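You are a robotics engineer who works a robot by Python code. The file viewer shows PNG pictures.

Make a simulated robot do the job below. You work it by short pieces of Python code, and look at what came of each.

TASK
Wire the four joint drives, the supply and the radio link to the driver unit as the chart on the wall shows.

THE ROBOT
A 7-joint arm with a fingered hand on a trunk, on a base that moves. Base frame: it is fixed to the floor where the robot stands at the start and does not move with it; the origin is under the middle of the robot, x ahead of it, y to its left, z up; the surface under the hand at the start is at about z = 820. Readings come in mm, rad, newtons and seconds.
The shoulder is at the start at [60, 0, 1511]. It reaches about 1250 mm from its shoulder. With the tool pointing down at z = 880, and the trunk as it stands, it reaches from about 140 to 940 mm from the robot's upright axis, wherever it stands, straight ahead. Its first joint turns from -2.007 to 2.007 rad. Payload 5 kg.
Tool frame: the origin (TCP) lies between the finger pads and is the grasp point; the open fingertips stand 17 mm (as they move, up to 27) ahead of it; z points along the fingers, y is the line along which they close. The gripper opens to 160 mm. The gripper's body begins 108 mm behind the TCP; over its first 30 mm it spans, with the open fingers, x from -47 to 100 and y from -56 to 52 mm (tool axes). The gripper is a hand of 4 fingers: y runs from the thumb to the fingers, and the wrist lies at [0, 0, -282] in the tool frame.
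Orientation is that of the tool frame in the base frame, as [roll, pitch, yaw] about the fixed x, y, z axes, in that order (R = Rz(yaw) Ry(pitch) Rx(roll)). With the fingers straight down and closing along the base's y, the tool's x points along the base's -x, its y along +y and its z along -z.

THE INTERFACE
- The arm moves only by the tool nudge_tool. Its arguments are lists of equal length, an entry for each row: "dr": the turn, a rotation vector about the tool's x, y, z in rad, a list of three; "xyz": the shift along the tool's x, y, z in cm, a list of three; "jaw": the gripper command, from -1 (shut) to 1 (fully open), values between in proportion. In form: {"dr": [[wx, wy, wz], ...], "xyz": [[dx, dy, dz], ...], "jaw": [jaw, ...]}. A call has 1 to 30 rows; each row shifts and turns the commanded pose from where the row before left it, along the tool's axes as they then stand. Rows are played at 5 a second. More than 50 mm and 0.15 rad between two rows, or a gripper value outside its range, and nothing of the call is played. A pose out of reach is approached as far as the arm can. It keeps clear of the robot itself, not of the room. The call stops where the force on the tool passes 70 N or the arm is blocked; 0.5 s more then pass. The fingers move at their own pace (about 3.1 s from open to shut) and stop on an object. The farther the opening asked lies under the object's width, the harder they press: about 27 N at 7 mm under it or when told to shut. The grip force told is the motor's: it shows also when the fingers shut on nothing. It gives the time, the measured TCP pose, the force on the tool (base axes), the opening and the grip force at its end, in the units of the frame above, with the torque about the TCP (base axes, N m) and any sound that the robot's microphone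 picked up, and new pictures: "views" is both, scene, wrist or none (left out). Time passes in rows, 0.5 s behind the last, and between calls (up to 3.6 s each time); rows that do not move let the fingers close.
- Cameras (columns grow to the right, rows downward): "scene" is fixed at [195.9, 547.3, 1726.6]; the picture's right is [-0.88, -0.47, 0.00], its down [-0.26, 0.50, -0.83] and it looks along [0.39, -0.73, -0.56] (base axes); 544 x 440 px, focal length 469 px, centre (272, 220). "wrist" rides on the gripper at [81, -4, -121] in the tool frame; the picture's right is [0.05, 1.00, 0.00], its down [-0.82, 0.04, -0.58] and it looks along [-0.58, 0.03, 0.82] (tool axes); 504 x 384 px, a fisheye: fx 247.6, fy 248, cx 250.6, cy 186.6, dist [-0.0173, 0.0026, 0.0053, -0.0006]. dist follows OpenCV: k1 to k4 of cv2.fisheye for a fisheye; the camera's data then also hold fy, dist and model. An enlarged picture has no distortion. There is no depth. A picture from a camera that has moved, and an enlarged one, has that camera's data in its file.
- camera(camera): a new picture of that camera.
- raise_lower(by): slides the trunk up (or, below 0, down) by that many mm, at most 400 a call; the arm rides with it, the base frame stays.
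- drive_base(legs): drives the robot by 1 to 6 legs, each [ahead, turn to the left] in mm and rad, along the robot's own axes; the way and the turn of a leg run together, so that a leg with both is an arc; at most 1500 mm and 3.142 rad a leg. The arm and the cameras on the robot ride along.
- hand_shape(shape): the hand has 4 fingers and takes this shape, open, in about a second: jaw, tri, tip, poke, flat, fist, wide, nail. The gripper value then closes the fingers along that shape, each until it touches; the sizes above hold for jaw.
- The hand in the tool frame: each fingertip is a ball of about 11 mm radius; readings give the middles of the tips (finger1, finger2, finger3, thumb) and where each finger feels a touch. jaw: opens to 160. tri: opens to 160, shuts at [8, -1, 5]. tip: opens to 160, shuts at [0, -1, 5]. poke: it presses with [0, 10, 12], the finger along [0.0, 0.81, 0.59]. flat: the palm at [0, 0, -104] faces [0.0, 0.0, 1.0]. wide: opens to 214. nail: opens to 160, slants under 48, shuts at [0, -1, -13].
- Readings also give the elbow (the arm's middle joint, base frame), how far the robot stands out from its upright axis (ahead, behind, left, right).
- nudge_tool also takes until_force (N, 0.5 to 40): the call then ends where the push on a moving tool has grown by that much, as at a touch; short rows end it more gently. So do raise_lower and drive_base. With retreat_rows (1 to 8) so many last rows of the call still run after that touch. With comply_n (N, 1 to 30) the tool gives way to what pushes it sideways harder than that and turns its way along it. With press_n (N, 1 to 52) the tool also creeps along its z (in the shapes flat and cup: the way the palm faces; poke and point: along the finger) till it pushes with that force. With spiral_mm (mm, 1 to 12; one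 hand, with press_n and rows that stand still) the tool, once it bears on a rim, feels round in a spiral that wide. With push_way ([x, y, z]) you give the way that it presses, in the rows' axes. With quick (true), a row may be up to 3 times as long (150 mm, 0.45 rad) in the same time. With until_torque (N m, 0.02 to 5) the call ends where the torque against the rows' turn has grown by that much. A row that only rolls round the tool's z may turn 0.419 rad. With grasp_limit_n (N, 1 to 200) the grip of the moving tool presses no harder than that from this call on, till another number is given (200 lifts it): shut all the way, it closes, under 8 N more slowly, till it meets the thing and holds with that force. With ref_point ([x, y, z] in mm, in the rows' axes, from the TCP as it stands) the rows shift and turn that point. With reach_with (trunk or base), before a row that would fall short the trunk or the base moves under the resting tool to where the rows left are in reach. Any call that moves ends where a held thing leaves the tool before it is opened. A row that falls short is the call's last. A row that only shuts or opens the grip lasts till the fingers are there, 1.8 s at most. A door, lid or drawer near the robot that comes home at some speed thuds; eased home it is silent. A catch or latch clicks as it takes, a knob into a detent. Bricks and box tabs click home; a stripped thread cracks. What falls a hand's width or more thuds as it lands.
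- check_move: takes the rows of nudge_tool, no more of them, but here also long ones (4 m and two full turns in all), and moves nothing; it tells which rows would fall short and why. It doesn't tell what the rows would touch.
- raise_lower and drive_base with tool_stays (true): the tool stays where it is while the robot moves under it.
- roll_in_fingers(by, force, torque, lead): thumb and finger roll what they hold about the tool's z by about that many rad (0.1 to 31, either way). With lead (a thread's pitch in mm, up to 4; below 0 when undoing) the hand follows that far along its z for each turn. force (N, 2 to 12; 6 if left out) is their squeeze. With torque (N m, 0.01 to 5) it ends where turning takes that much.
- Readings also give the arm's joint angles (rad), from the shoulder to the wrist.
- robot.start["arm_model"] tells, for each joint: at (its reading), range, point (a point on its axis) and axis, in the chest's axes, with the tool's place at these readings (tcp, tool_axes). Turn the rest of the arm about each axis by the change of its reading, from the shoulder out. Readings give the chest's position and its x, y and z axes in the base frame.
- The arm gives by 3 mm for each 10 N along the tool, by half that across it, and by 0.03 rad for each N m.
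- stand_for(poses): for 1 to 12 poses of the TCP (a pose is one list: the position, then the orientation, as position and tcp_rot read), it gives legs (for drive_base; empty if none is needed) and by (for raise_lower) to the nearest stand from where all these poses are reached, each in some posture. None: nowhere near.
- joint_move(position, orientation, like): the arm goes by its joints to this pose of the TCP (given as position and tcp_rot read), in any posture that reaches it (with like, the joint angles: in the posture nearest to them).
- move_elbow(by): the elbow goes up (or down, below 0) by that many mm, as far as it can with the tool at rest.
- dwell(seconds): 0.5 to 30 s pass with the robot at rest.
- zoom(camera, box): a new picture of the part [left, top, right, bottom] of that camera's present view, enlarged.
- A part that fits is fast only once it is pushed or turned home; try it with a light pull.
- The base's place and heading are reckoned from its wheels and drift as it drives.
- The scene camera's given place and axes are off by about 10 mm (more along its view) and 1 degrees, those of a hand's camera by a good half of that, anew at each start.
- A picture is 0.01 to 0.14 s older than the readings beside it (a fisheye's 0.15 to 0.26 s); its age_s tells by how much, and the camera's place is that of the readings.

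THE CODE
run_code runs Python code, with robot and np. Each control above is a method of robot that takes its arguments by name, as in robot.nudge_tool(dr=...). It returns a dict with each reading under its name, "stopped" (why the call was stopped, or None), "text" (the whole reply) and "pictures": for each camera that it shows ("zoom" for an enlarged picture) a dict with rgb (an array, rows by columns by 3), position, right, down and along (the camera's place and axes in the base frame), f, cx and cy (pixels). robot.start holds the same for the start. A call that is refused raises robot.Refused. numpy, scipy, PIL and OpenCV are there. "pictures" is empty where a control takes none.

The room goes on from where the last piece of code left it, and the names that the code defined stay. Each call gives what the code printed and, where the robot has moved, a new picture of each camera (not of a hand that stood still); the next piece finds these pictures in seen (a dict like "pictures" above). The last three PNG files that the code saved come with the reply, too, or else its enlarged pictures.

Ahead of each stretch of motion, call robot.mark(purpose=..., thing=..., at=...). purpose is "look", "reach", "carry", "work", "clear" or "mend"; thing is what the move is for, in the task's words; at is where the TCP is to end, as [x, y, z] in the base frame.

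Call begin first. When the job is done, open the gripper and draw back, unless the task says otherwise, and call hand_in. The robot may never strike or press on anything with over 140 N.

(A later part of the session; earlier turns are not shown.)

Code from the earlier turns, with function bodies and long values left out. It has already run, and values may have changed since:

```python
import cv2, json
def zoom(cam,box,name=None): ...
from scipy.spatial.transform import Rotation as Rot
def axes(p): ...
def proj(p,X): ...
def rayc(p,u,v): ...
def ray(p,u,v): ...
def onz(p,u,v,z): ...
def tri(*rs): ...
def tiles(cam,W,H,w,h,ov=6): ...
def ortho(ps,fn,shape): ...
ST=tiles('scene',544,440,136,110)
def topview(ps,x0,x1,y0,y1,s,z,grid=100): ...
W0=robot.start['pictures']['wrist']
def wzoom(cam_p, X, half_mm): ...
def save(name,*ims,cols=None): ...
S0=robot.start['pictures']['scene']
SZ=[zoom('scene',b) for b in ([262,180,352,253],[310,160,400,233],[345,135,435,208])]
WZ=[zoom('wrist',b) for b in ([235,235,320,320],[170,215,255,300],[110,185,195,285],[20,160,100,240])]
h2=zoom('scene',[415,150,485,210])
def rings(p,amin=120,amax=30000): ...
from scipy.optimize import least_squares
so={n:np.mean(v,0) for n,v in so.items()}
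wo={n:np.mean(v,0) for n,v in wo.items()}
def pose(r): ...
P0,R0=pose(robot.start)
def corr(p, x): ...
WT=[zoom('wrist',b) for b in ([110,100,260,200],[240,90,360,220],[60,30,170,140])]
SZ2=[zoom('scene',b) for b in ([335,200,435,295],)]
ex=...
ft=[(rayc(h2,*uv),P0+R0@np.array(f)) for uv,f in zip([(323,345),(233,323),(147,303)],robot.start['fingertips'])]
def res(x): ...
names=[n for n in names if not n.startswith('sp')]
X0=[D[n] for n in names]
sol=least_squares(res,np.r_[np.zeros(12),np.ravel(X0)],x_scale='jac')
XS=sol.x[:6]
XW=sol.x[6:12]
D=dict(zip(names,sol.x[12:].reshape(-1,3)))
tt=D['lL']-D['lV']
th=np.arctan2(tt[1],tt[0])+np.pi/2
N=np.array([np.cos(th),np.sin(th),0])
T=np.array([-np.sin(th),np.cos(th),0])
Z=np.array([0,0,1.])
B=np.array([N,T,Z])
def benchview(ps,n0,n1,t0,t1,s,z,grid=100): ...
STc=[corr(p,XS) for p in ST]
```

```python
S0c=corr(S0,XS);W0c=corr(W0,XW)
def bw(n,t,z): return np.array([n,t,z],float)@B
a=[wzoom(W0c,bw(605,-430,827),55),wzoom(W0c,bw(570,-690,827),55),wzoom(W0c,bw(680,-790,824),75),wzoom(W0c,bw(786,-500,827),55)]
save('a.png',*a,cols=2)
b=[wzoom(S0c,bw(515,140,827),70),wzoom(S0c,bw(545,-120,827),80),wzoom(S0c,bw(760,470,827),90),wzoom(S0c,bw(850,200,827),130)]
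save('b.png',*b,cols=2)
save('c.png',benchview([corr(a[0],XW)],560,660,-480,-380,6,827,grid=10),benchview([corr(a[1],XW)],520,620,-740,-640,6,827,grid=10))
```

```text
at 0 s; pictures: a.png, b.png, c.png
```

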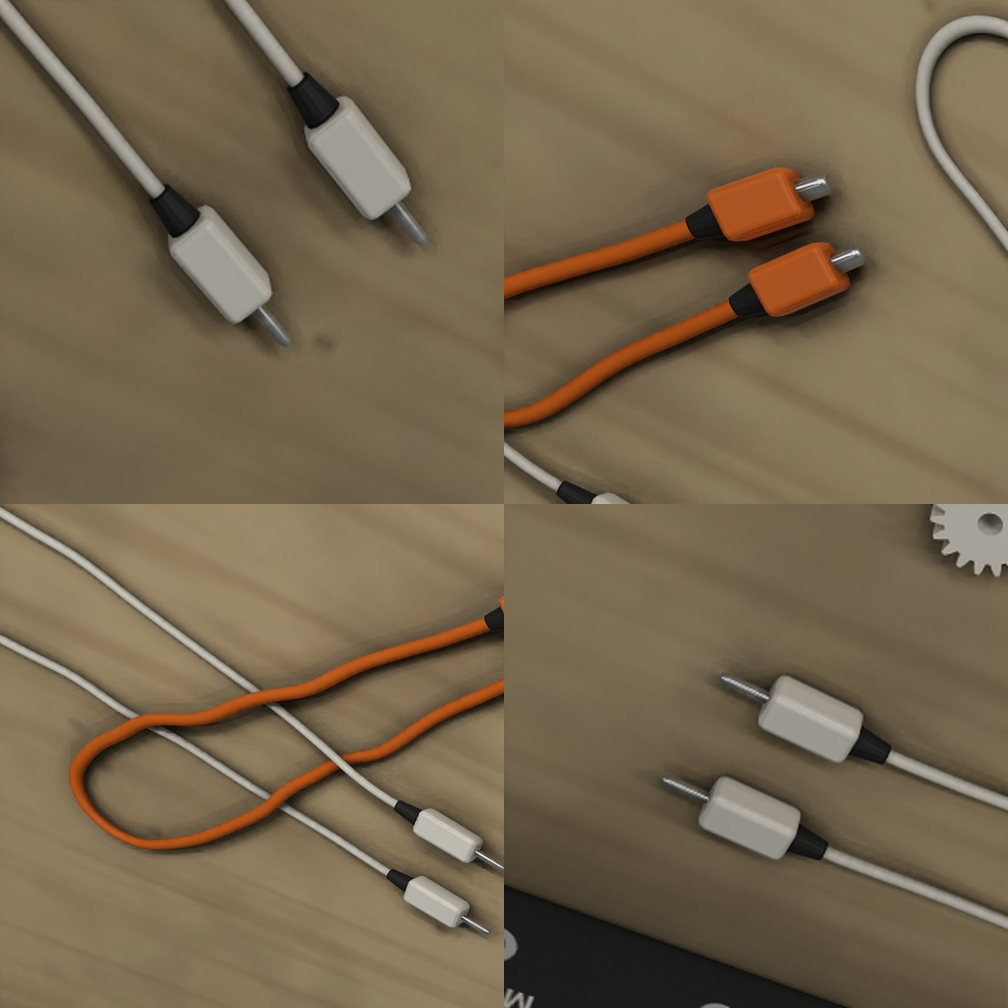

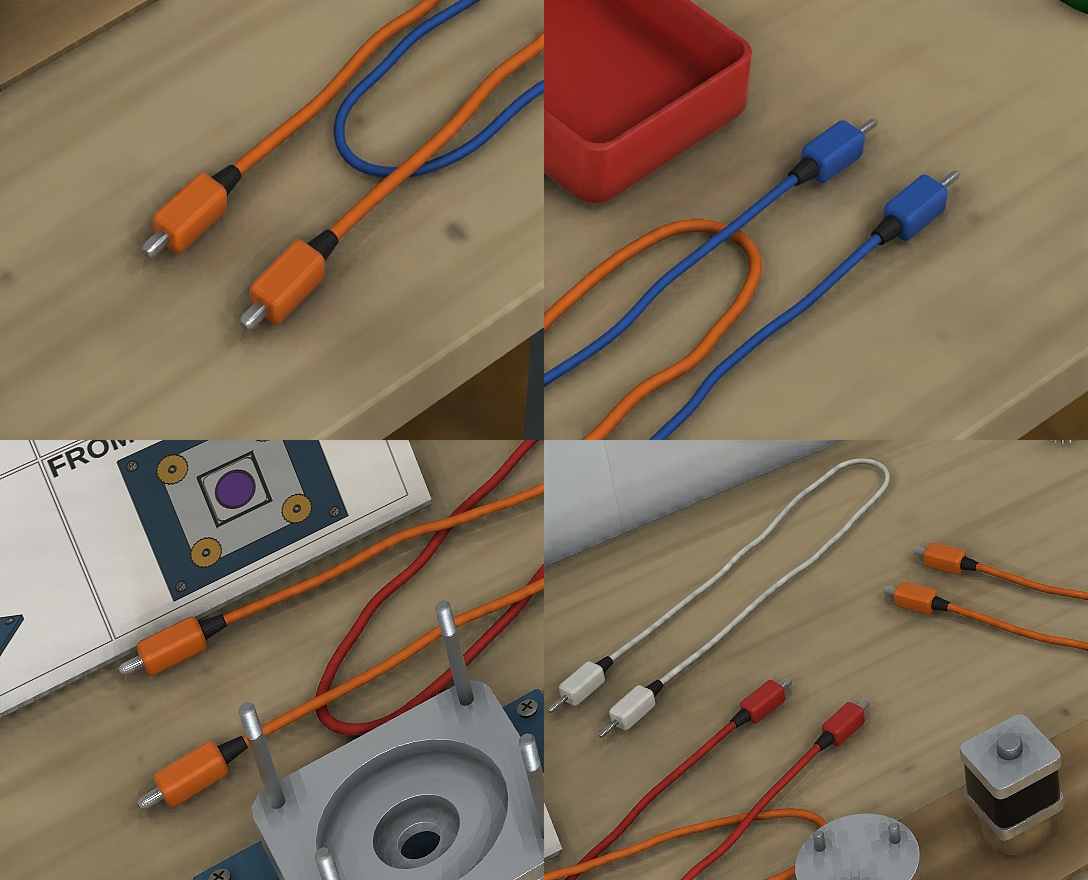

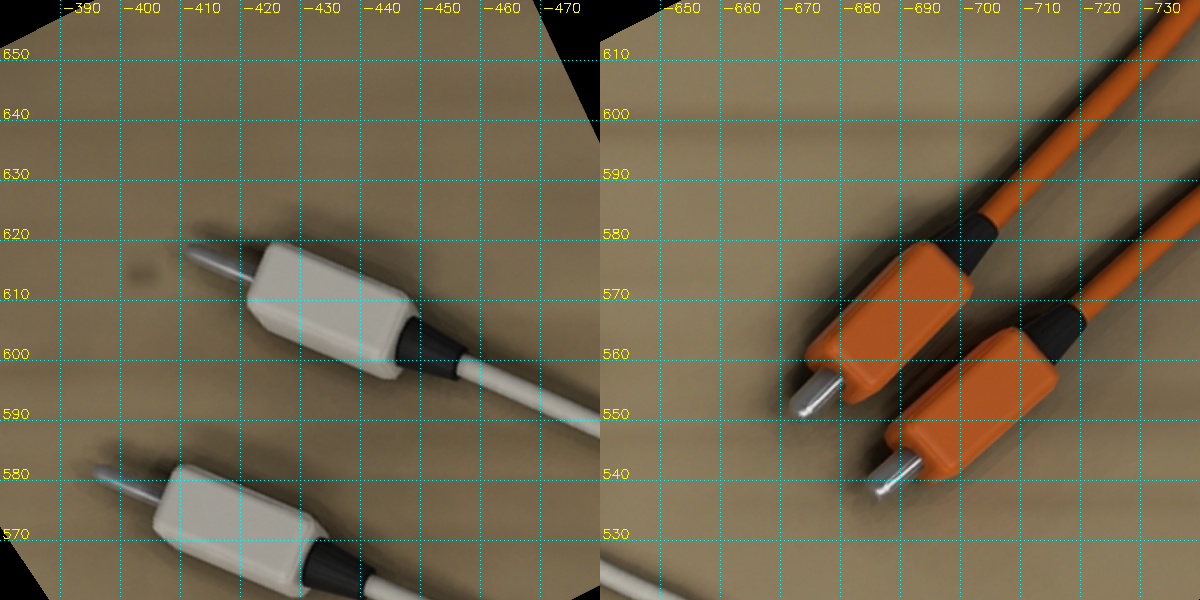

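```python
a=[zoom('wrist',b) for b in ([70,135,160,225],[350,110,450,230],[320,0,480,100])]
b=[zoom('scene',b) for b in ([420,175,470,205],[380,260,500,360],[430,0,544,130])]
save('a.png',*a,cols=2);save('b.png',*b,cols=2)
```

```text
at 0 s; pictures: a.png, b.png
```

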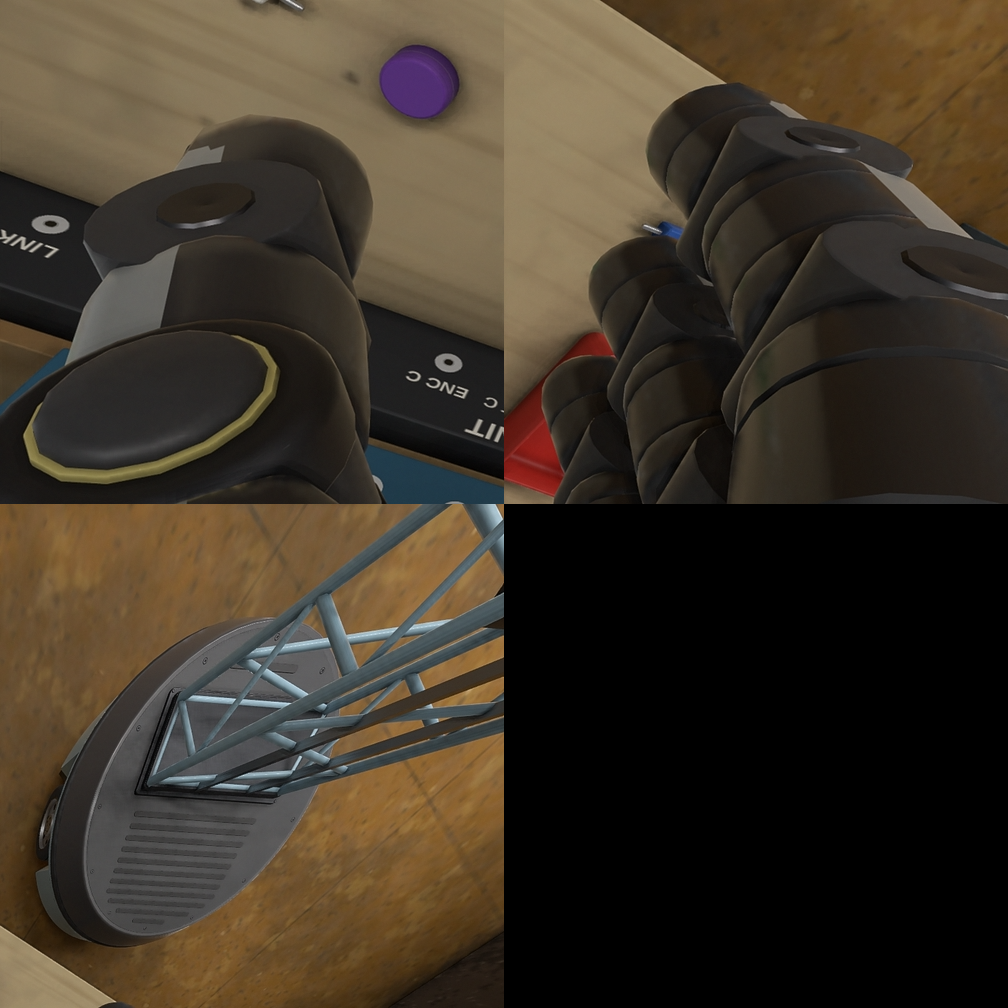

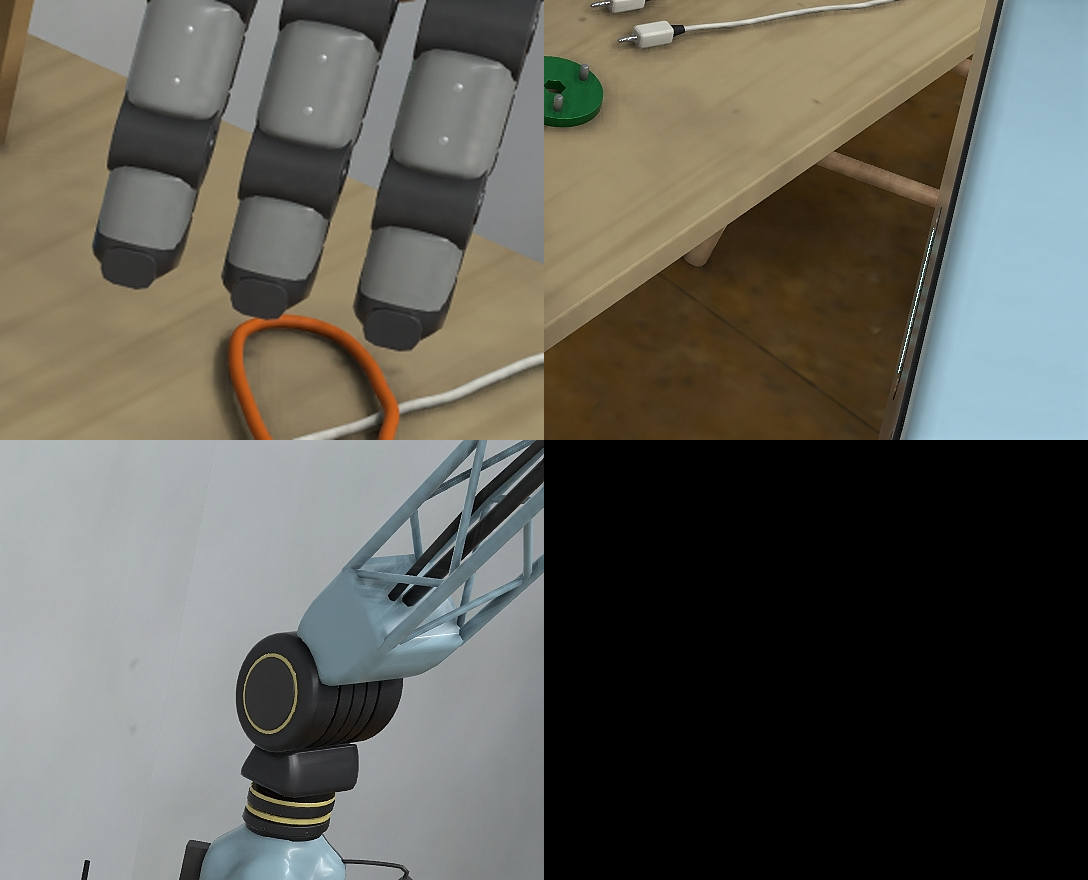

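```python
save('a.png',benchview(STc,-500,1100,-2200,500,0.4,0,grid=200))
save('b.png',benchview([W0c],-900,900,-1800,600,0.45,0,grid=200))
AM=robot.start['arm_model']
q_at=np.array(AM['at']);Jp=np.array(AM['point']);Ja=np.array(AM['axis']);Ja/=np.linalg.norm(Ja,axis=1)[:,None]
QR=np.array(AM['range']);Tt=np.array(AM['tcp']);Ta=np.array(AM['tool_axes']).T
def rotm(a,t):
    K=np.array([[0,-a[2],a[1]],[a[2],0,-a[0]],[-a[1],a[0],0]]);return np.eye(3)+np.sin(t)*K+(1-np.cos(t))*K@K
def fk(q,full=False):
    R=np.eye(3);t=np.zeros(3);ps=[];as_=[]
    for i in range(7):
        ps.append(R@Jp[i]+t);as_.append(R@Ja[i])
        Ri=rotm(Ja[i],q[i]-q_at[i]);t=t+R@(Jp[i]-Ri@Jp[i]);R=R@Ri
    if full: return R@Tt+t,R@Ta,np.array(ps),np.array(as_)
    return R@Tt+t,R@Ta
print(fk(np.zeros(7),True))
for uv in [(305,425),(323,405),(308,439)]:
    o,d=ray(S0c,*uv);print(uv,[B@(o+d*(z-o[2])/d[2]) for z in (750,600,400)])
```

```text
(array([  60.2,    0.7, 1241.8]), array([[ 0., -1.,  0.],
       [ 1.,  0.,  0.],
       [-0.,  0.,  1.]]), array([[  60. ,    0.4,  -99.9],
       [  60. ,    0.4,    0.1],
       [  60.1,    0.5,  149.9],
       [ 103.3,    0.5,  499.3],
       [  60.1,    0.6,  646.8],
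       [  60.1,    0.6,  960.1],
       [  60.2,    0.7, 1030.1]]), array([[ 0., -0., -1.],
       [ 0.,  1., -0.],
       [ 0.,  0.,  1.],
       [ 0.,  1., -0.],
       [ 0.,  0.,  1.],
       [ 0.,  1., -0.],
       [ 0.,  0.,  1.]]))
(305, 425) [array([398.2, 122.3, 750. ]), array([467. ,  52.5, 600. ]), array([558.7, -40.6, 400. ])]
(323, 405) [array([411. ,  54.2, 750. ]), array([481.7, -26. , 600. ]), array([ 576.1, -133. ,  400. ])]
(308, 439) [array([368.6, 139.5, 750. ]), array([432.9,  72.3, 600. ]), array([518.6, -17.3, 400. ])]
at 0 s; pictures: a.png, b.png
```

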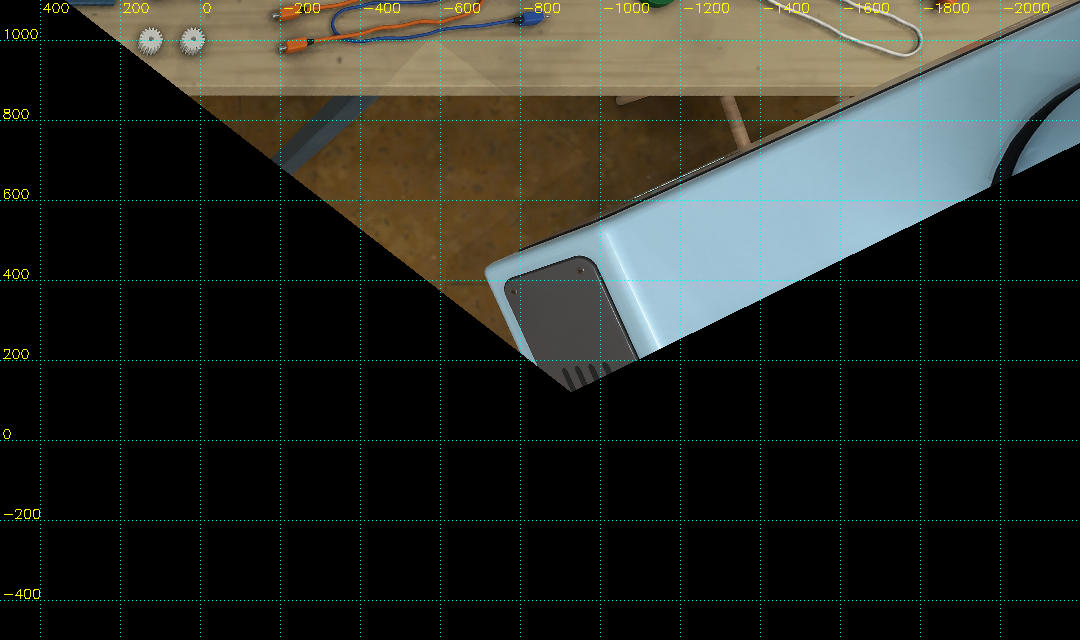

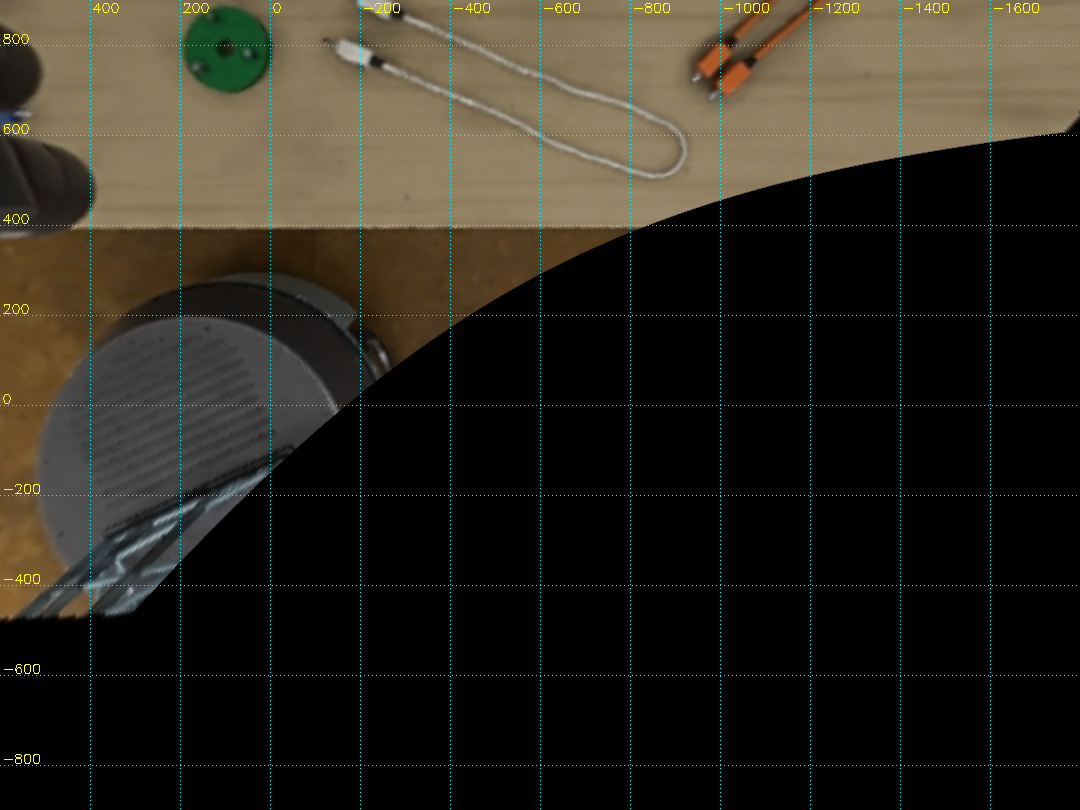

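```python
def toolR(psi,tilt,roll=0.,skew=0.):
    # psi: pin direction in bench axes (deg), tilt: fingers lean toward the pin (deg), roll about the pin (deg, + lifts finger side)
    R=np.diag([-1.,1,-1])
    R=rotm([0,0,1],np.radians(psi+skew))@rotm([1,0,0],np.radians(roll))@rotm([0,1,0],np.radians(-tilt))@R
    return B.T@R
def ik(P,R,q0,chest,hd,w3=.15,it=60):
    Rc=rotm([0,0,1],hd);Pc=Rc.T@(P-chest);Rt=Rc.T@R;q=np.array(q0,float)
    for k in range(it):
        p,r,ps,a=fk(q,True)
        e=np.r_[(Pc-p)/500,Rot.from_matrix(Rt@r.T).as_rotvec()]
        J=np.vstack([np.cross(a,p-ps).T/500,a.T])
        Ji=J.T@np.linalg.inv(J@J.T+1e-4*np.eye(6))
        mid=QR.mean(1);hr=np.ptp(QR,axis=1)/2;u=(q-mid)/hr
        g=-np.sign(u)*np.maximum(abs(u)-.8,0)*2;g[2]-=w3*q[2]
        if k>it-10:g*=0
        dq=Ji@e+(np.eye(7)-Ji@J)@g;m=abs(dq).max()
        q=np.clip(q+dq*min(1,.3/max(m,1e-9)),QR[:,0],QR[:,1])
    p,r=fk(q);return q,np.linalg.norm(p-Pc)+200*np.linalg.norm(Rot.from_matrix(Rt@r.T).as_rotvec())
tg={'O4':(725,515,88),'W4':(880,305,110),'R':(794,213,-70),'O3':(863,127,30),'O2':(490,153,98),'B':(528,-160,-85),'W1':(770,-495,-90),'W2':(573,-420,69),'O1':(566,-688,136),'W3':(668,-720,88),'b1':(500,-450,-170),'b2':(500,-700,-120)}
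def test(nb,tb,hdb,zs,tilt=33):
    hd=np.radians(hdb)+th;chest=bw(nb,tb,zs)
    L=[(k,bw(n,t,831),toolR(ps,tilt),ps) for k,(n,t,ps) in tg.items()]+[(k,bw(850,t,z),toolR(0,tilt),0) for k,t,z in(('lV',-240,848),('uV',-200,942),('lC',-570,848),('lL',-790,848),('uL',-830,942))]
    for k,P,R,ps in L:
        v=B@(P-282*R[:,2]-chest);az=np.arctan2(v[1],v[0]);out=[]
        for wrap in(0,-360):
            j7=np.radians(-90-(ps+wrap)+np.degrees(az))
            if abs(j7)>3.6: continue
            q,e=ik(P,R,[np.radians(hdb)-az,1.2,0,1.2,0,.8,np.clip(j7,-2.9,2.9)],chest,hd);out.append('%s e%.0f'%(np.array2string(q,precision=2),e))
        print(k,*out)
test(90,-240,-24,1400)
```

```text
O4 [-1.03  1.6   0.53  0.84 -0.12  0.37 -2.5 ] e0
W4 [-0.71  1.82  1.04  0.46 -0.54  0.99 -3.  ] e18 [-0.98  1.72 -0.29  0.46  1.02  1.06  2.84] e0
R [-1.23  1.57 -0.02  0.76 -0.54  1.15  0.78] e0
O3 [-0.89  1.29  0.02  1.56 -0.01 -0.29 -1.61] e0
O2 [-0.88  1.24  0.16  2.08 -0.82 -0.54 -2.  ] e0 [-0.27  1.54  0.75  2.08  0.53 -0.37  2.45] e0
B [-1.41  1.29 -0.37  2.08 -0.35  0.2   1.08] e0
W1 [-0.63  1.34 -0.42  1.66 -0.65  0.28  0.73] e0
W2 [ 1.04  1.56  0.79  2.03 -1.32  0.44 -2.6 ] e0 [0.67 1.31 0.42 2.03 0.52 0.17 2.07] e0
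O1 [ 0.37  1.37 -0.    1.28 -0.01  1.06  1.56] e0
W3 [0.46 1.44 0.02 1.09 0.4  1.09 2.03] e0
b1 [-0.19  1.23 -0.08  1.91 -0.31  0.55  1.43] e0
b2 [-0.32  1.37 -0.55  1.92 -0.23  0.05  0.49] e0
lV [-0.47  1.2  -0.01  1.88  0.04 -0.51 -1.56] e0
uV [-0.56  1.01 -0.03  1.98  0.11 -0.43 -1.55] e0
lC [ 0.31  1.27  0.28  1.68 -0.36 -0.26 -1.91] e0
lL [ 0.67  1.45  0.55  1.27 -0.25  0.16 -2.43] e0
uL [ 0.7   1.32  0.56  1.28 -0.19  0.27 -2.45] e0
at 0 s; pictures: none, as the robot has not moved
```

```python
robot.mark(purpose='reach',thing='first cable plug (take the pinch shape)',at=[279,-678,1127])
r=robot.hand_shape(shape='tip');print(r['text']);LAST=r
save('a.png',zoom('scene',[400,100,520,210]))
```

```text
t: 0.9
position: [279.4, -678.2, 1127.1]
tcp_rot: [-3.14, 0.0, -3.14]
force: [-0.1, 0.6, 0.1]
ft_torque: [-0.02, -0.03, -0.04]
finger_gap: 159.8
finger_force: 0.0
shape: tip
fingertips: [[30.4, 124.1, -14.3], [0.2, 90.0, 7.2], [-30.5, 124.5, -14.4], [-0.4, -92.7, 4.0]]
joint angles: [1.607, 1.007, 0.504, 1.637, -0.702, 0.684, -2.313]
elbow: [65.0, -445.4, 1747.3]
trunk travel left (down, up): [-866.0, 124.0]
robot x, y, heading: [2.4, -1.6, 0.001]
stands out: [349.0, 310.0, 350.0, 786.0]
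chest position: [-0.4, -0.4, 1512.0]
chest axes: [[1.0, 0.0, 0.0], [0.0, 1.0, 0.0003], [0.0, -0.0003, 1.0]]
at 1 s; pictures: scene, wrist, a.png
```

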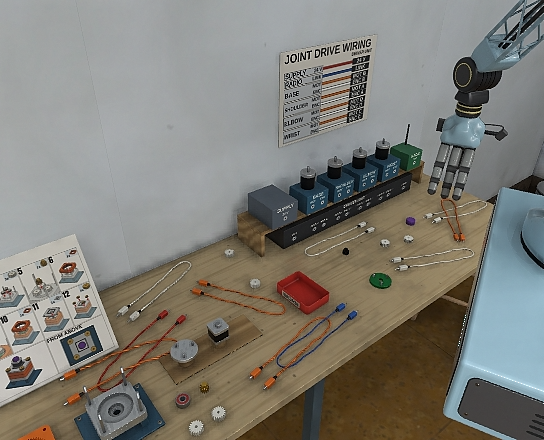

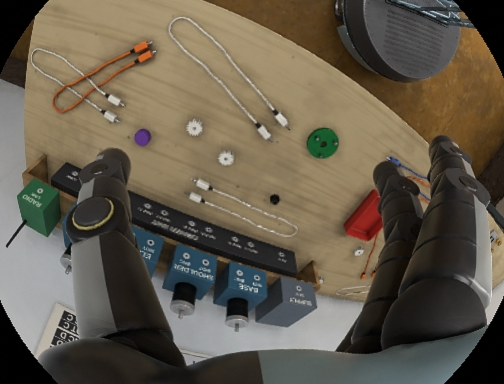

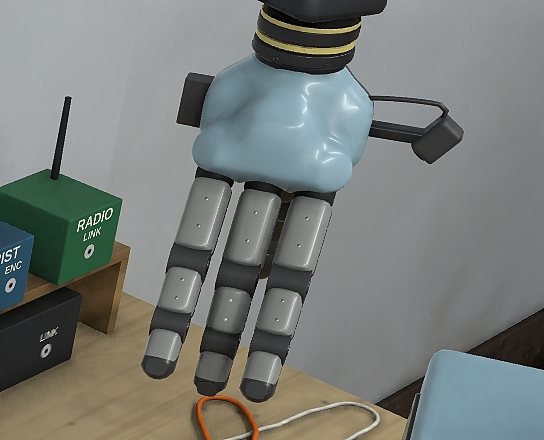

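```python
def faceview(ps,t0,t1,z0,z1,s,n,grid=20):
    shape=(int((z1-z0)*s),int((t1-t0)*s))
    im=ortho(ps,lambda c,r:np.stack([np.full(c.shape,n),t1-c/s,z1-r/s],-1)@B,shape)
    if grid:
      for x in range(int(np.ceil(z0/grid))*grid,int(z1),grid):
        r=int((z1-x)*s)
        if r<shape[0]: im[r,::6]=(0,255,255);cv2.putText(im,str(x),(2,r-2),0,.4,(255,255,0),1)
      for y in range(int(np.ceil(t0/grid))*grid,int(t1),grid):
        c=int((t1-y)*s)
        if c<shape[1]:
            im[::6,c]=(0,255,255)
            if y%(2*grid)==0: cv2.putText(im,str(y),(c+2,12),0,.4,(255,255,0),1)
    return im
save('a.png',faceview([corr(p,XS) for p in SZ]+STc[:0],-920,-90,800,1000,2,868.7),faceview([corr(p,XW) for p in WZ],-920,-90,800,1000,2,868.7),cols=1)
W1=seen['wrist']
save('b.png',wzoom(corr(W1,XW),D['uV'],15),wzoom(corr(W1,XW),D['uBE'],15),wzoom(corr(W1,XW),D['uL'],25))
```

```text
at 1 s; pictures: a.png, b.png
```

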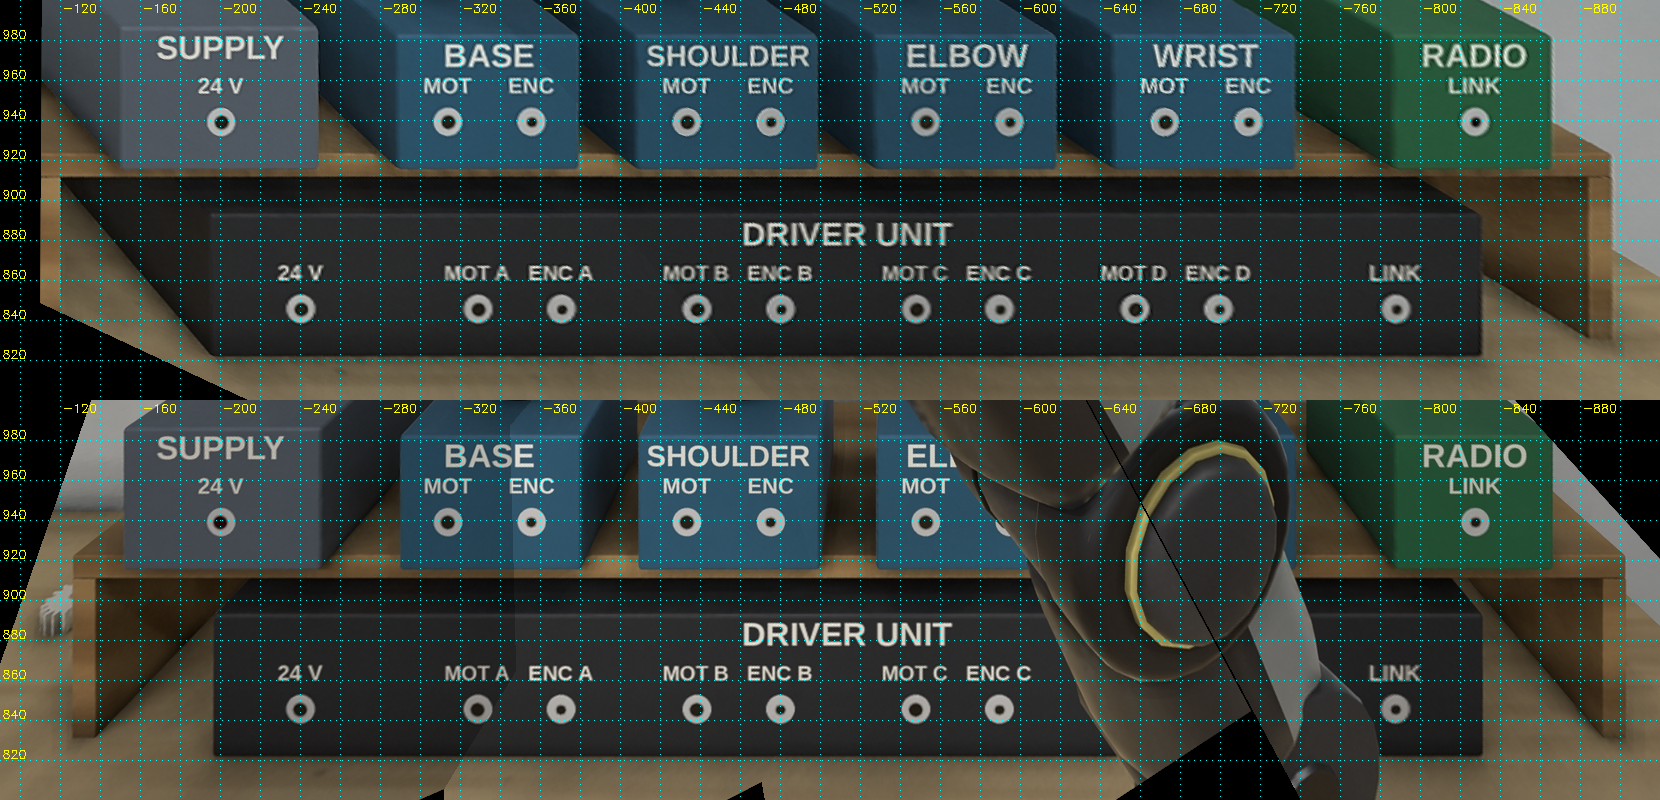

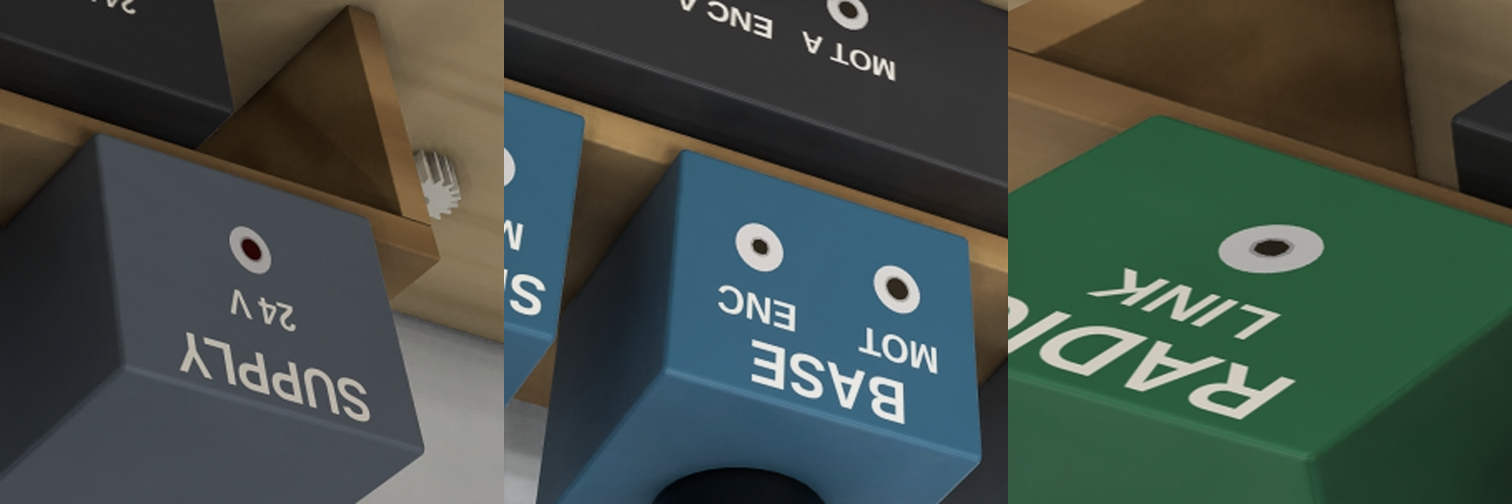

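```python
P1,R1=pose(LAST)
def toolview(ps,P,R,x,y0,y1,z0,z1,s,grid=20):
    shape=(int((z1-z0)*s),int((y1-y0)*s))
    im=ortho(ps,lambda c,r:np.stack([np.full(c.shape,x),y0+c/s,z0+r/s],-1)@R.T+P,shape)
    for v in range(int(np.ceil(z0/grid))*grid,int(z1),grid):
        r=int((v-z0)*s);im[r,::6]=(0,255,255);cv2.putText(im,str(v),(2,r-2),0,.4,(255,255,0),1)
    for v in range(int(np.ceil(y0/grid))*grid,int(y1),grid):
        c=int((v-y0)*s);im[::6,c]=(0,255,255);cv2.putText(im,str(v),(c+2,12),0,.4,(255,255,0),1)
    return im
W1c=corr(W1,XW)
im=toolview([W1c],P1,R1,41.5,-20,160,-130,30,4);im=cv2.convertScaleAbs(im,alpha=2)
im2=toolview([W1c],P1,R1,12,-130,50,-130,30,4);im2=cv2.convertScaleAbs(im2,alpha=2)
save('a.png',im2,im)
# side view of the hand from the scene camera, on the plane y=0
hz=corr(zoom('scene',[410,80,530,210]),XS)
s=3;im=ortho([hz],lambda c,r:np.stack([-100+c/s,np.full(c.shape,0.),-240+r/s],-1)@R1.T+P1,(280*s,240*s))
for v in range(-240,40,20): im[(v+240)*s,::6]=(0,255,255);cv2.putText(im,str(v),(2,(v+240)*s-2),0,.4,(255,255,0),1)
for v in range(-100,140,20): im[::6,(v+100)*s]=(0,255,255);cv2.putText(im,str(v),((v+100)*s+2,12),0,.4,(255,255,0),1)
save('b.png',im)
```

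```text
at 1 s; pictures: a.png, b.png
```

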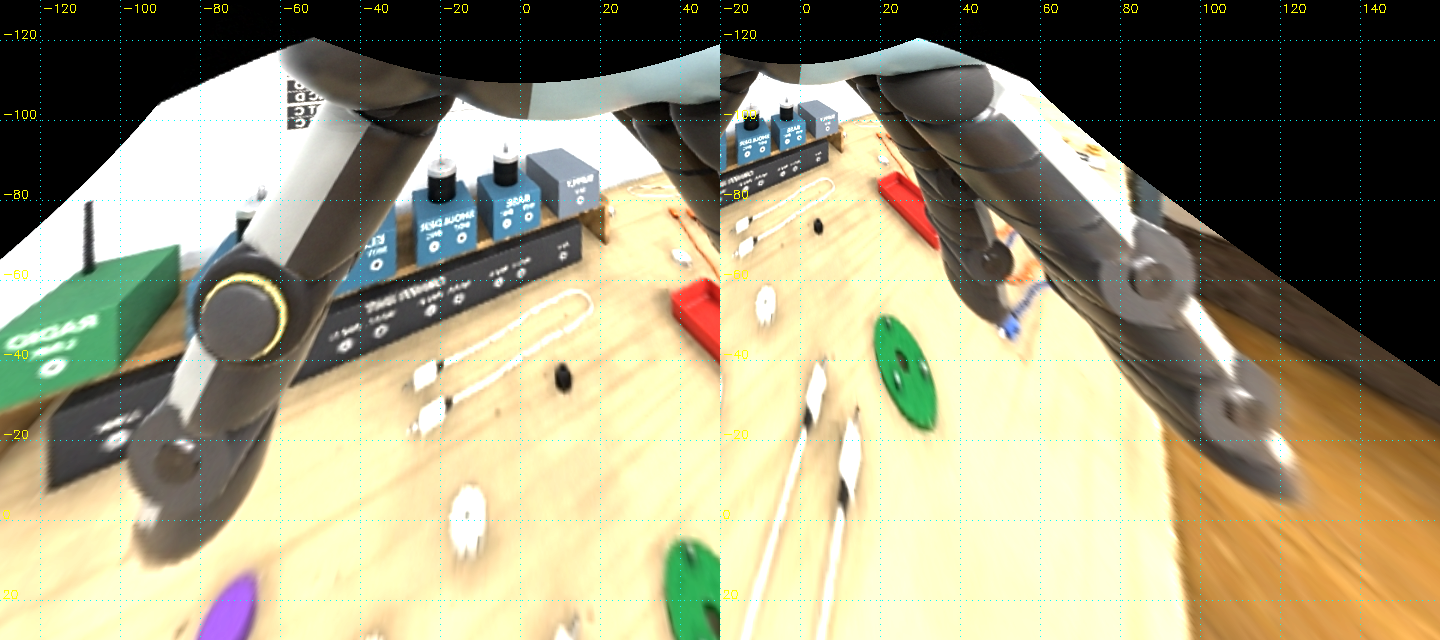

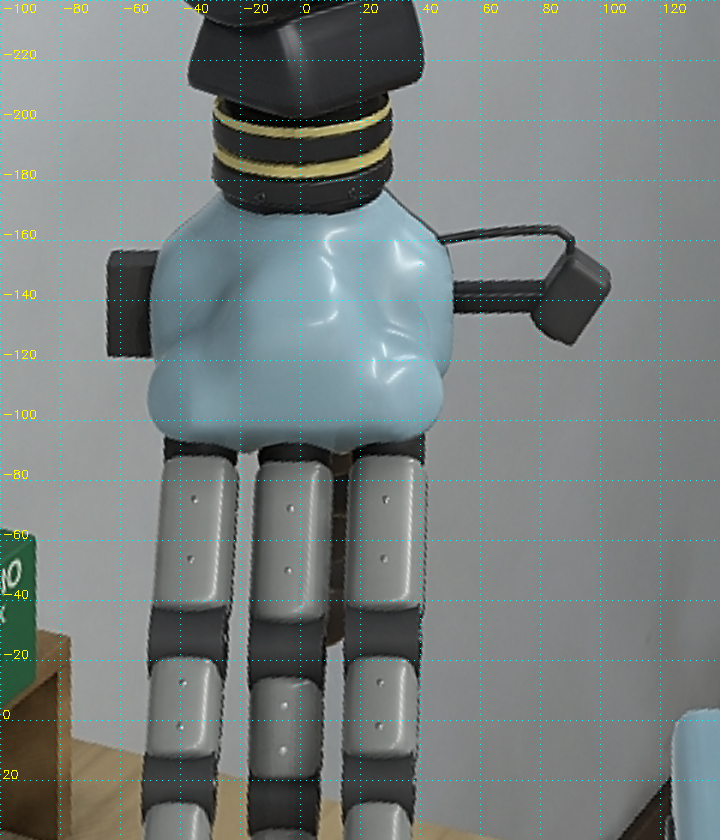

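```python
OBS=[]  # wrist views for calibration
def snap_sockets(tag):
    pass
robot.mark(purpose='reach',thing='stand in front of the driver unit',at=[279,-678,1127])
r=robot.drive_base(legs=[[0,float(np.radians(-87.7))],[224,0],[0,float(np.radians(52))]],tool_stays=True);print(r['text']);LAST=r
```

```text
t: 25.9
position: [279.5, -676.3, 1127.4]
tcp_rot: [3.141, 0.001, -3.14]
force: [0.3, 0.6, -0.7]
ft_torque: [0.02, 0.01, 0.01]
finger_gap: 159.8
finger_force: 0.2
shape: tip
fingertips: [[30.7, 122.4, -13.6], [-0.3, 89.6, 5.5], [-30.5, 123.7, -12.9], [-0.4, -92.7, 4.0]]
joint angles: [0.826, 0.768, 0.394, 2.271, -1.089, 0.304, -1.649]
elbow: [124.8, -626.0, 1844.8]
trunk travel left (down, up): [-867.0, 123.0]
robot x, y, heading: [9.1, -220.7, -0.611]
stands out: [555.0, 310.0, 350.0, 350.0]
chest position: [10.8, -221.5, 1512.6]
chest axes: [[0.8169, -0.5767, -0.0001], [0.5767, 0.8169, 0.0003], [0.0, -0.0003, 1.0]]
at 26 s; pictures: scene, wrist
```

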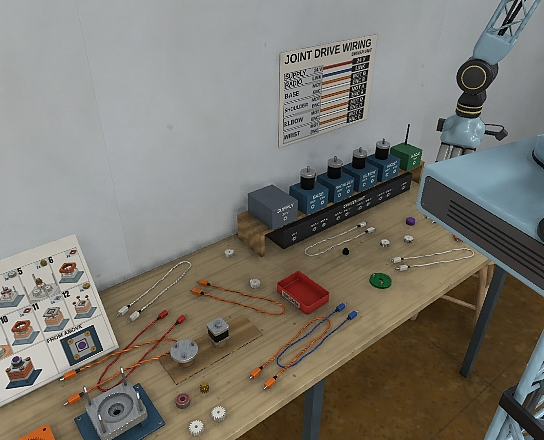

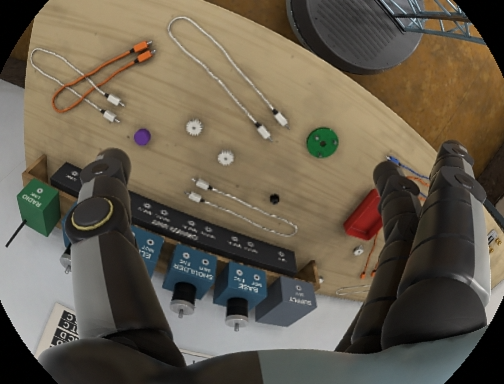

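```python
SOCK={'lV':(275,0),'lL':(-275,0),'uV':(315,94),'uL':(-315,94)}
for g,c in zip('ABCD',(165,55,-55,-165)): SOCK['l'+g+'M']=(c+21,0);SOCK['l'+g+'E']=(c-21,0)
for g,c in zip('BSEW',(180,60,-60,-180)): SOCK['u'+g+'M']=(c+21,94);SOCK['u'+g+'E']=(c-21,94)
RK=np.array([870.,-515,844,0.])  # n,t,z,yaw of the rack in the reported frame
def sock(n,rk=None):
    rk=RK if rk is None else rk;t,z=SOCK[n]
    return bw(rk[0]-t*np.sin(rk[3]),rk[1]+t*np.cos(rk[3]),rk[2]+z)
def cam():
    return robot.camera(camera='wrist')['pictures']['wrist']
def meta(p): return {k:v for k,v in p.items() if k!='rgb'}
def sockview(tag,w=None,only=None,show=None,tol=6):
    w=w or cam();wc=corr(w,XW);todo={}
    for n in (only or SOCK):
        X=sock(n);v=X-wc['position'];d=np.linalg.norm(v)
        if (v@axes(wc)[2])/d<.55 or (v@N)/d<.18: continue
        uv=proj(wc,X)
        if 15<uv[0]<489 and 15<uv[1]<369: todo[n]=uv
    obs={};zs=[]
    while todo:
        n=min(todo,key=lambda k:np.linalg.norm(sock(k)-wc['position']))
        near=[k for k in todo if abs(todo[k]-todo[n]).max()<45];c=np.mean([todo[k] for k in near],0)
        h=max(42,max(abs(todo[k]-c).max() for k in near)+22)
        z=zoom('wrist',[int(max(0,c[0]-h)),int(max(0,c[1]-h)),int(min(504,c[0]+h)),int(min(384,c[1]+h))]);zs.append(z)
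        for k in near: todo.pop(k)
        for rg in rings(z):
            rc=rayc(z,rg[0],rg[1]);d=rc@axes(wc)
            X=wc['position']+d*((RK[0]-wc['position']@N)/(d@N))
            k=min(SOCK,key=lambda k:np.linalg.norm(sock(k)-X))
            if np.linalg.norm(np.cross(sock(k)-wc['position'],d))<tol and (k not in obs or z['f']>obs[k][1]): obs[k]=(rc,z['f'])
    v=dict(tag=tag,cam=meta(w),obs={k:o[0] for k,o in obs.items()})
    if obs: OBS.append(v)
    print(tag,len(zs),'zooms',sorted(obs))
    if show and zs: save(show,*zs[:6],cols=3)
    return v
OBS=[]
v=sockview('stand',tol=12)
def calib(sp=.5,sr=.001,verbose=True,upd=True):
    global XW,RK
    def res(x):
        xw=x[:6];rk=x[6:10];r=list(xw[:3]/4)+list(xw[3:]/.007)
        for i,v in enumerate(OBS):
            e=x[10+6*i:16+6*i];r+=list(e[:3]/sp)+list(e[3:]/sr)
            c=corr(corr(v['cam'],xw),e);A=axes(c)
            for n,o in v['obs'].items():
                d=A@(sock(n,rk)-c['position']);r+=list((d/np.linalg.norm(d)-o)/.0004)
        return np.array(r)
    s=least_squares(res,np.r_[XW,RK,np.zeros(6*len(OBS))],x_scale='jac',loss='soft_l1',f_scale=2)
    sd=np.sqrt(np.diag(np.linalg.inv(s.jac.T@s.jac)))
    if upd: XW=s.x[:6].copy();RK=s.x[6:10].copy()
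    if verbose:
        f=lambda a:np.array2string(np.array(a),precision=2)
        print('cost %.1f n=%d'%(s.cost,sum(len(v['obs']) for v in OBS)),'XW',f(s.x[:3]),f(np.degrees(s.x[3:6])),'sd',f(sd[:3]),f(np.degrees(sd[3:6])),'RK',f(s.x[6:9]),f(np.degrees(s.x[9])),'sd',f(sd[6:9]))
        for i,v in list(enumerate(OBS))[-4:]: e=s.x[10+6*i:16+6*i];print('  ',v['tag'],f(e[:3]),f(np.degrees(e[3:])))
    return s
s=calib()
w=cam();P,R=pose(LAST);print(R.T@(w['position']-P),np.array2string(axes(w)@R,precision=4));print(R0.T@(W0['position']-P0),np.array2string(axes(W0)@R0,precision=4))
```

```text
stand 5 zooms ['lAE', 'lAM', 'lBE', 'lBM', 'lCE', 'lCM', 'lL', 'lV', 'uBE', 'uBM', 'uEM', 'uL', 'uSE', 'uSM', 'uV']
cost 1.2 n=15 XW [ 0. -0. -0.] [0.18 0.04 0.03] sd [4. 4. 4.] [0.11 0.24 0.33] RK [ 867.62 -512.7   844.6 ] 0.13 sd [4.09 4.96 4.1 ]
   stand [-0. -0. -0.] [0. 0. 0.]
[  79.6   -3.1 -120.9] [[ 0.0492  0.9988 -0.0017]
 [-0.8153  0.0392 -0.5777]
 [-0.5769  0.0298  0.8162]]
[  80.    -4.6 -121.9] [[ 0.0498  0.9988 -0.0004]
 [-0.8159  0.0404 -0.5768]
 [-0.5761  0.0291  0.8169]]
at 26 s; pictures: 075_zoom.png, 076_zoom.png, 077_zoom.png
```

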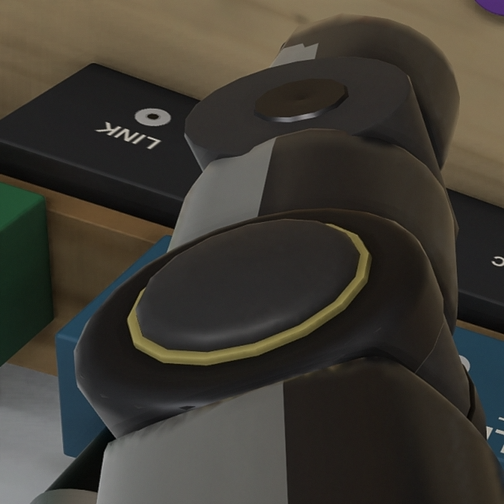

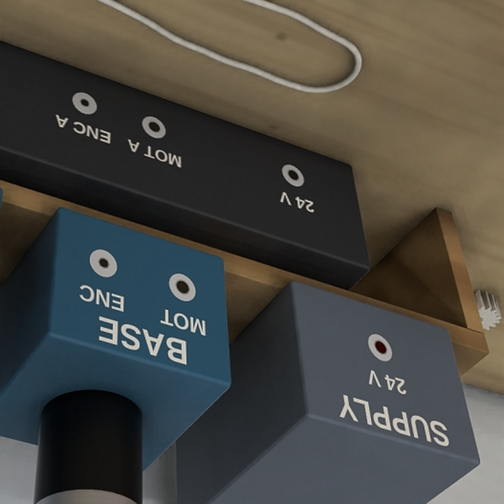

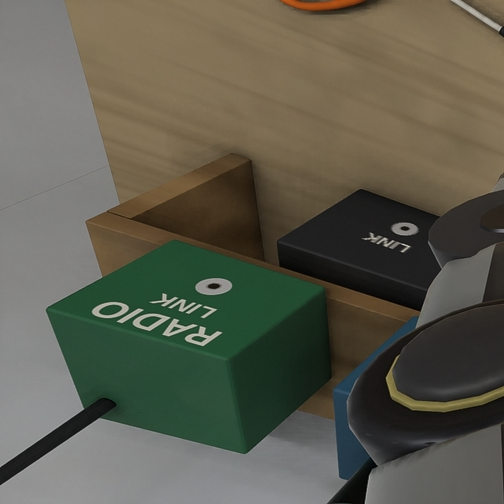

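```python
from scipy.interpolate import PchipInterpolator, CubicSpline
rad=np.radians;deg=np.degrees
def Rx(a): return rotm([1,0,0],rad(a))
def Ry(a): return rotm([0,1,0],rad(a))
def Rz(a): return rotm([0,0,1],rad(a))
DOWN=np.diag([-1.,1,-1])
def G(s,p=38,roll=3,skew=3): return Rz(s*skew)@Rx(s*roll)@Ry(-p)@np.diag([-1.*s,1.*s,-1])
def cur():
    P,R=pose(LAST);return B@P,B@R      # bench axes
def twist(R):
    q=Rot.from_matrix(R@DOWN).as_quat();psi=deg(2*np.arctan2(q[2],q[3]))
    return psi,Rot.from_matrix(Rz(-psi)@R@DOWN).as_rotvec()
SH=np.array([160.,-210])
def wrap(psi,P,R):
    w=P-282*R[:,2];az=deg(np.arctan2(w[1]-SH[1],w[0]-SH[0]));c=az-90
    return (psi-c+180)%360-180+c
def plan(wps,jaw,v=42,w=.13,start=None,dpsi=None,acc=.3,jaw0=None,jawfrac=(0,1)):
    # wps: list of (P,R or None) in bench axes; smooth path through them
    P0_,R0_=start or cur();Ps=np.array([P0_]+[np.array(p,float) for p,_ in wps])
    d=np.r_[0,np.cumsum(np.maximum(np.linalg.norm(np.diff(Ps,axis=0),axis=1),1e-3))];u=d/d[-1]
    ps0,sw0=twist(R0_);ps0=wrap(ps0,P0_,R0_);ou=[0];oo=[np.r_[ps0,sw0]]
    for ui,(p,R) in zip(u[1:],wps):
        if R is not None:
            ps,sw=twist(R);ps=wrap(ps,np.array(p,float),R)
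            near=(ps-oo[-1][0]+180)%360-180
            if abs(near)<50 or dpsi=='short': ps=oo[-1][0]+near
            elif dpsi=='cw': ps=oo[-1][0]+near-(360 if near>0 else 0)
            elif dpsi=='ccw': ps=oo[-1][0]+near+(360 if near<0 else 0)
            ou.append(ui);oo.append(np.r_[ps,sw])
    if ou[-1]<1: ou.append(1);oo.append(oo[-1])
    fp=PchipInterpolator(u,Ps);fo=PchipInterpolator(ou,np.array(oo))
    def RR(x): o=fo(x);return Rz(o[0])@Rot.from_rotvec(o[1:]).as_matrix()@DOWN
    uu=np.linspace(0,1,301);pp=fp(uu);rr=Rot.from_matrix([RR(x) for x in uu])
    c=np.maximum(np.linalg.norm(np.diff(pp,axis=0),axis=1)/v,(rr[:-1].inv()*rr[1:]).magnitude()/w)
    c=np.r_[0,np.cumsum(c+1e-9)];n=max(1,int(np.ceil(c[-1])))
    while True:
        sp=np.minimum(1,np.minimum(np.arange(1,n+1),np.arange(n,0,-1))*acc)
        if sp.sum()>=c[-1]: break
        n+=1
    us=np.interp(np.cumsum(sp)/sp.sum()*c[-1],c,uu)
    rows=dict(dr=[],xyz=[],jaw=[]);p,R=P0_,R0_
    for k,x in enumerate(us):
        p2,R2=fp(x),RR(x);rows['xyz'].append((R.T@(p2-p)/10).tolist());rows['dr'].append(Rot.from_matrix(R.T@R2).as_rotvec().tolist())
        f=np.clip(((k+1)/n-jawfrac[0])/(jawfrac[1]-jawfrac[0]),0,1)
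        rows['jaw'].append(float(jaw if jaw0 is None else jaw0+(jaw-jaw0)*f));p,R=p2,R2
    return rows
def gap(mm): return mm/80-1
def brief(r):
    P,R=pose(r);ps,sw=twist(B@R)
    print('t',r['t'],'P',B@P,'psi %.1f'%ps,'F',B@np.array(r['force']),'gap',r['finger_gap'],r['finger_force'],'q',np.array2string(np.array(r['joint angles']),precision=2),'ch',r['chest position'][2],'stopped:',r['stopped'])
    known=('t','position','tcp_rot','force','ft_torque','finger_gap','finger_force','shape','fingertips','joint angles','elbow','trunk travel left (down, up)','robot x, y, heading','stands out','chest position','chest axes')
    for l in r['text'].split('\n'):
        if l.split(':')[0] not in known and l.strip(): print('   >',l)
LOG=[]
def run(rows,**kw):
    global LAST
    n=len(rows['dr']);k=int(np.ceil(n/30));e=np.linspace(0,n,k+1).round().astype(int)
    for a,b in zip(e[:-1],e[1:]):
        r=robot.nudge_tool(**{x:y[a:b] for x,y in rows.items()},**kw);LAST=r;LOG.append({x:y for x,y in r.items() if x!='pictures'});brief(r)
        if r['stopped']: break
    return r
def check(rows):
    n=len(rows['dr'])
    if n>30:
        p=np.zeros(3);R=np.eye(3);L=[]
        for d,x in zip(rows['dr'],rows['xyz']): p=p+R@np.array(x);R=R@Rot.from_rotvec(d).as_matrix();L.append((p,R))
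        o=dict(dr=[],xyz=[],jaw=[]);p=np.zeros(3);R=np.eye(3)
        for i in np.linspace(0,n-1,30).round().astype(int):
            o['xyz'].append((R.T@(L[i][0]-p)).tolist());o['dr'].append(Rot.from_matrix(R.T@L[i][1]).as_rotvec().tolist());o['jaw'].append(rows['jaw'][i]);p,R=L[i]
        rows=o
    r=robot.check_move(**rows);print(n,'rows:',r['text']);return r
def mark(purpose,thing,Pb): robot.mark(purpose=purpose,thing=thing,at=[round(float(x),1) for x in np.asarray(Pb)@B])
ZT=821.
w=cam();wc=corr(w,XW);z=wzoom(wc,bw(600,-430,828),50)
save('a.png',benchview([corr(z,XW)],560,660,-480,-380,6,ZT+7,grid=10))
PIN=np.array([0,-1,5.5])
Rg=Rz(67)@G(-1);Pg=np.array([607,-437,ZT+11+45])-Rg@PIN
rows=plan([(Pg+[0,0,160],Rg)],gap(32));r=check(rows);print({k:v for k,v in r.items() if k!='text'})
```

```text
22 rows: every row is in reach
fingertips at the last pose, as now bent (base frame): [[461.0, -734.0, 1077.0], [432.0, -717.0, 1042.0], [426.0, -765.0, 1040.0], [314.0, -577.0, 1034.0]]
{'stopped': None, 'every row is in reach': '', 'fingertips at the last pose, as now bent (base frame)': [[461.0, -734.0, 1077.0], [432.0, -717.0, 1042.0], [426.0, -765.0, 1040.0], [314.0, -577.0, 1034.0]], 'pictures': {}}
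at 26 s; pictures: scene, wrist, a.png
```

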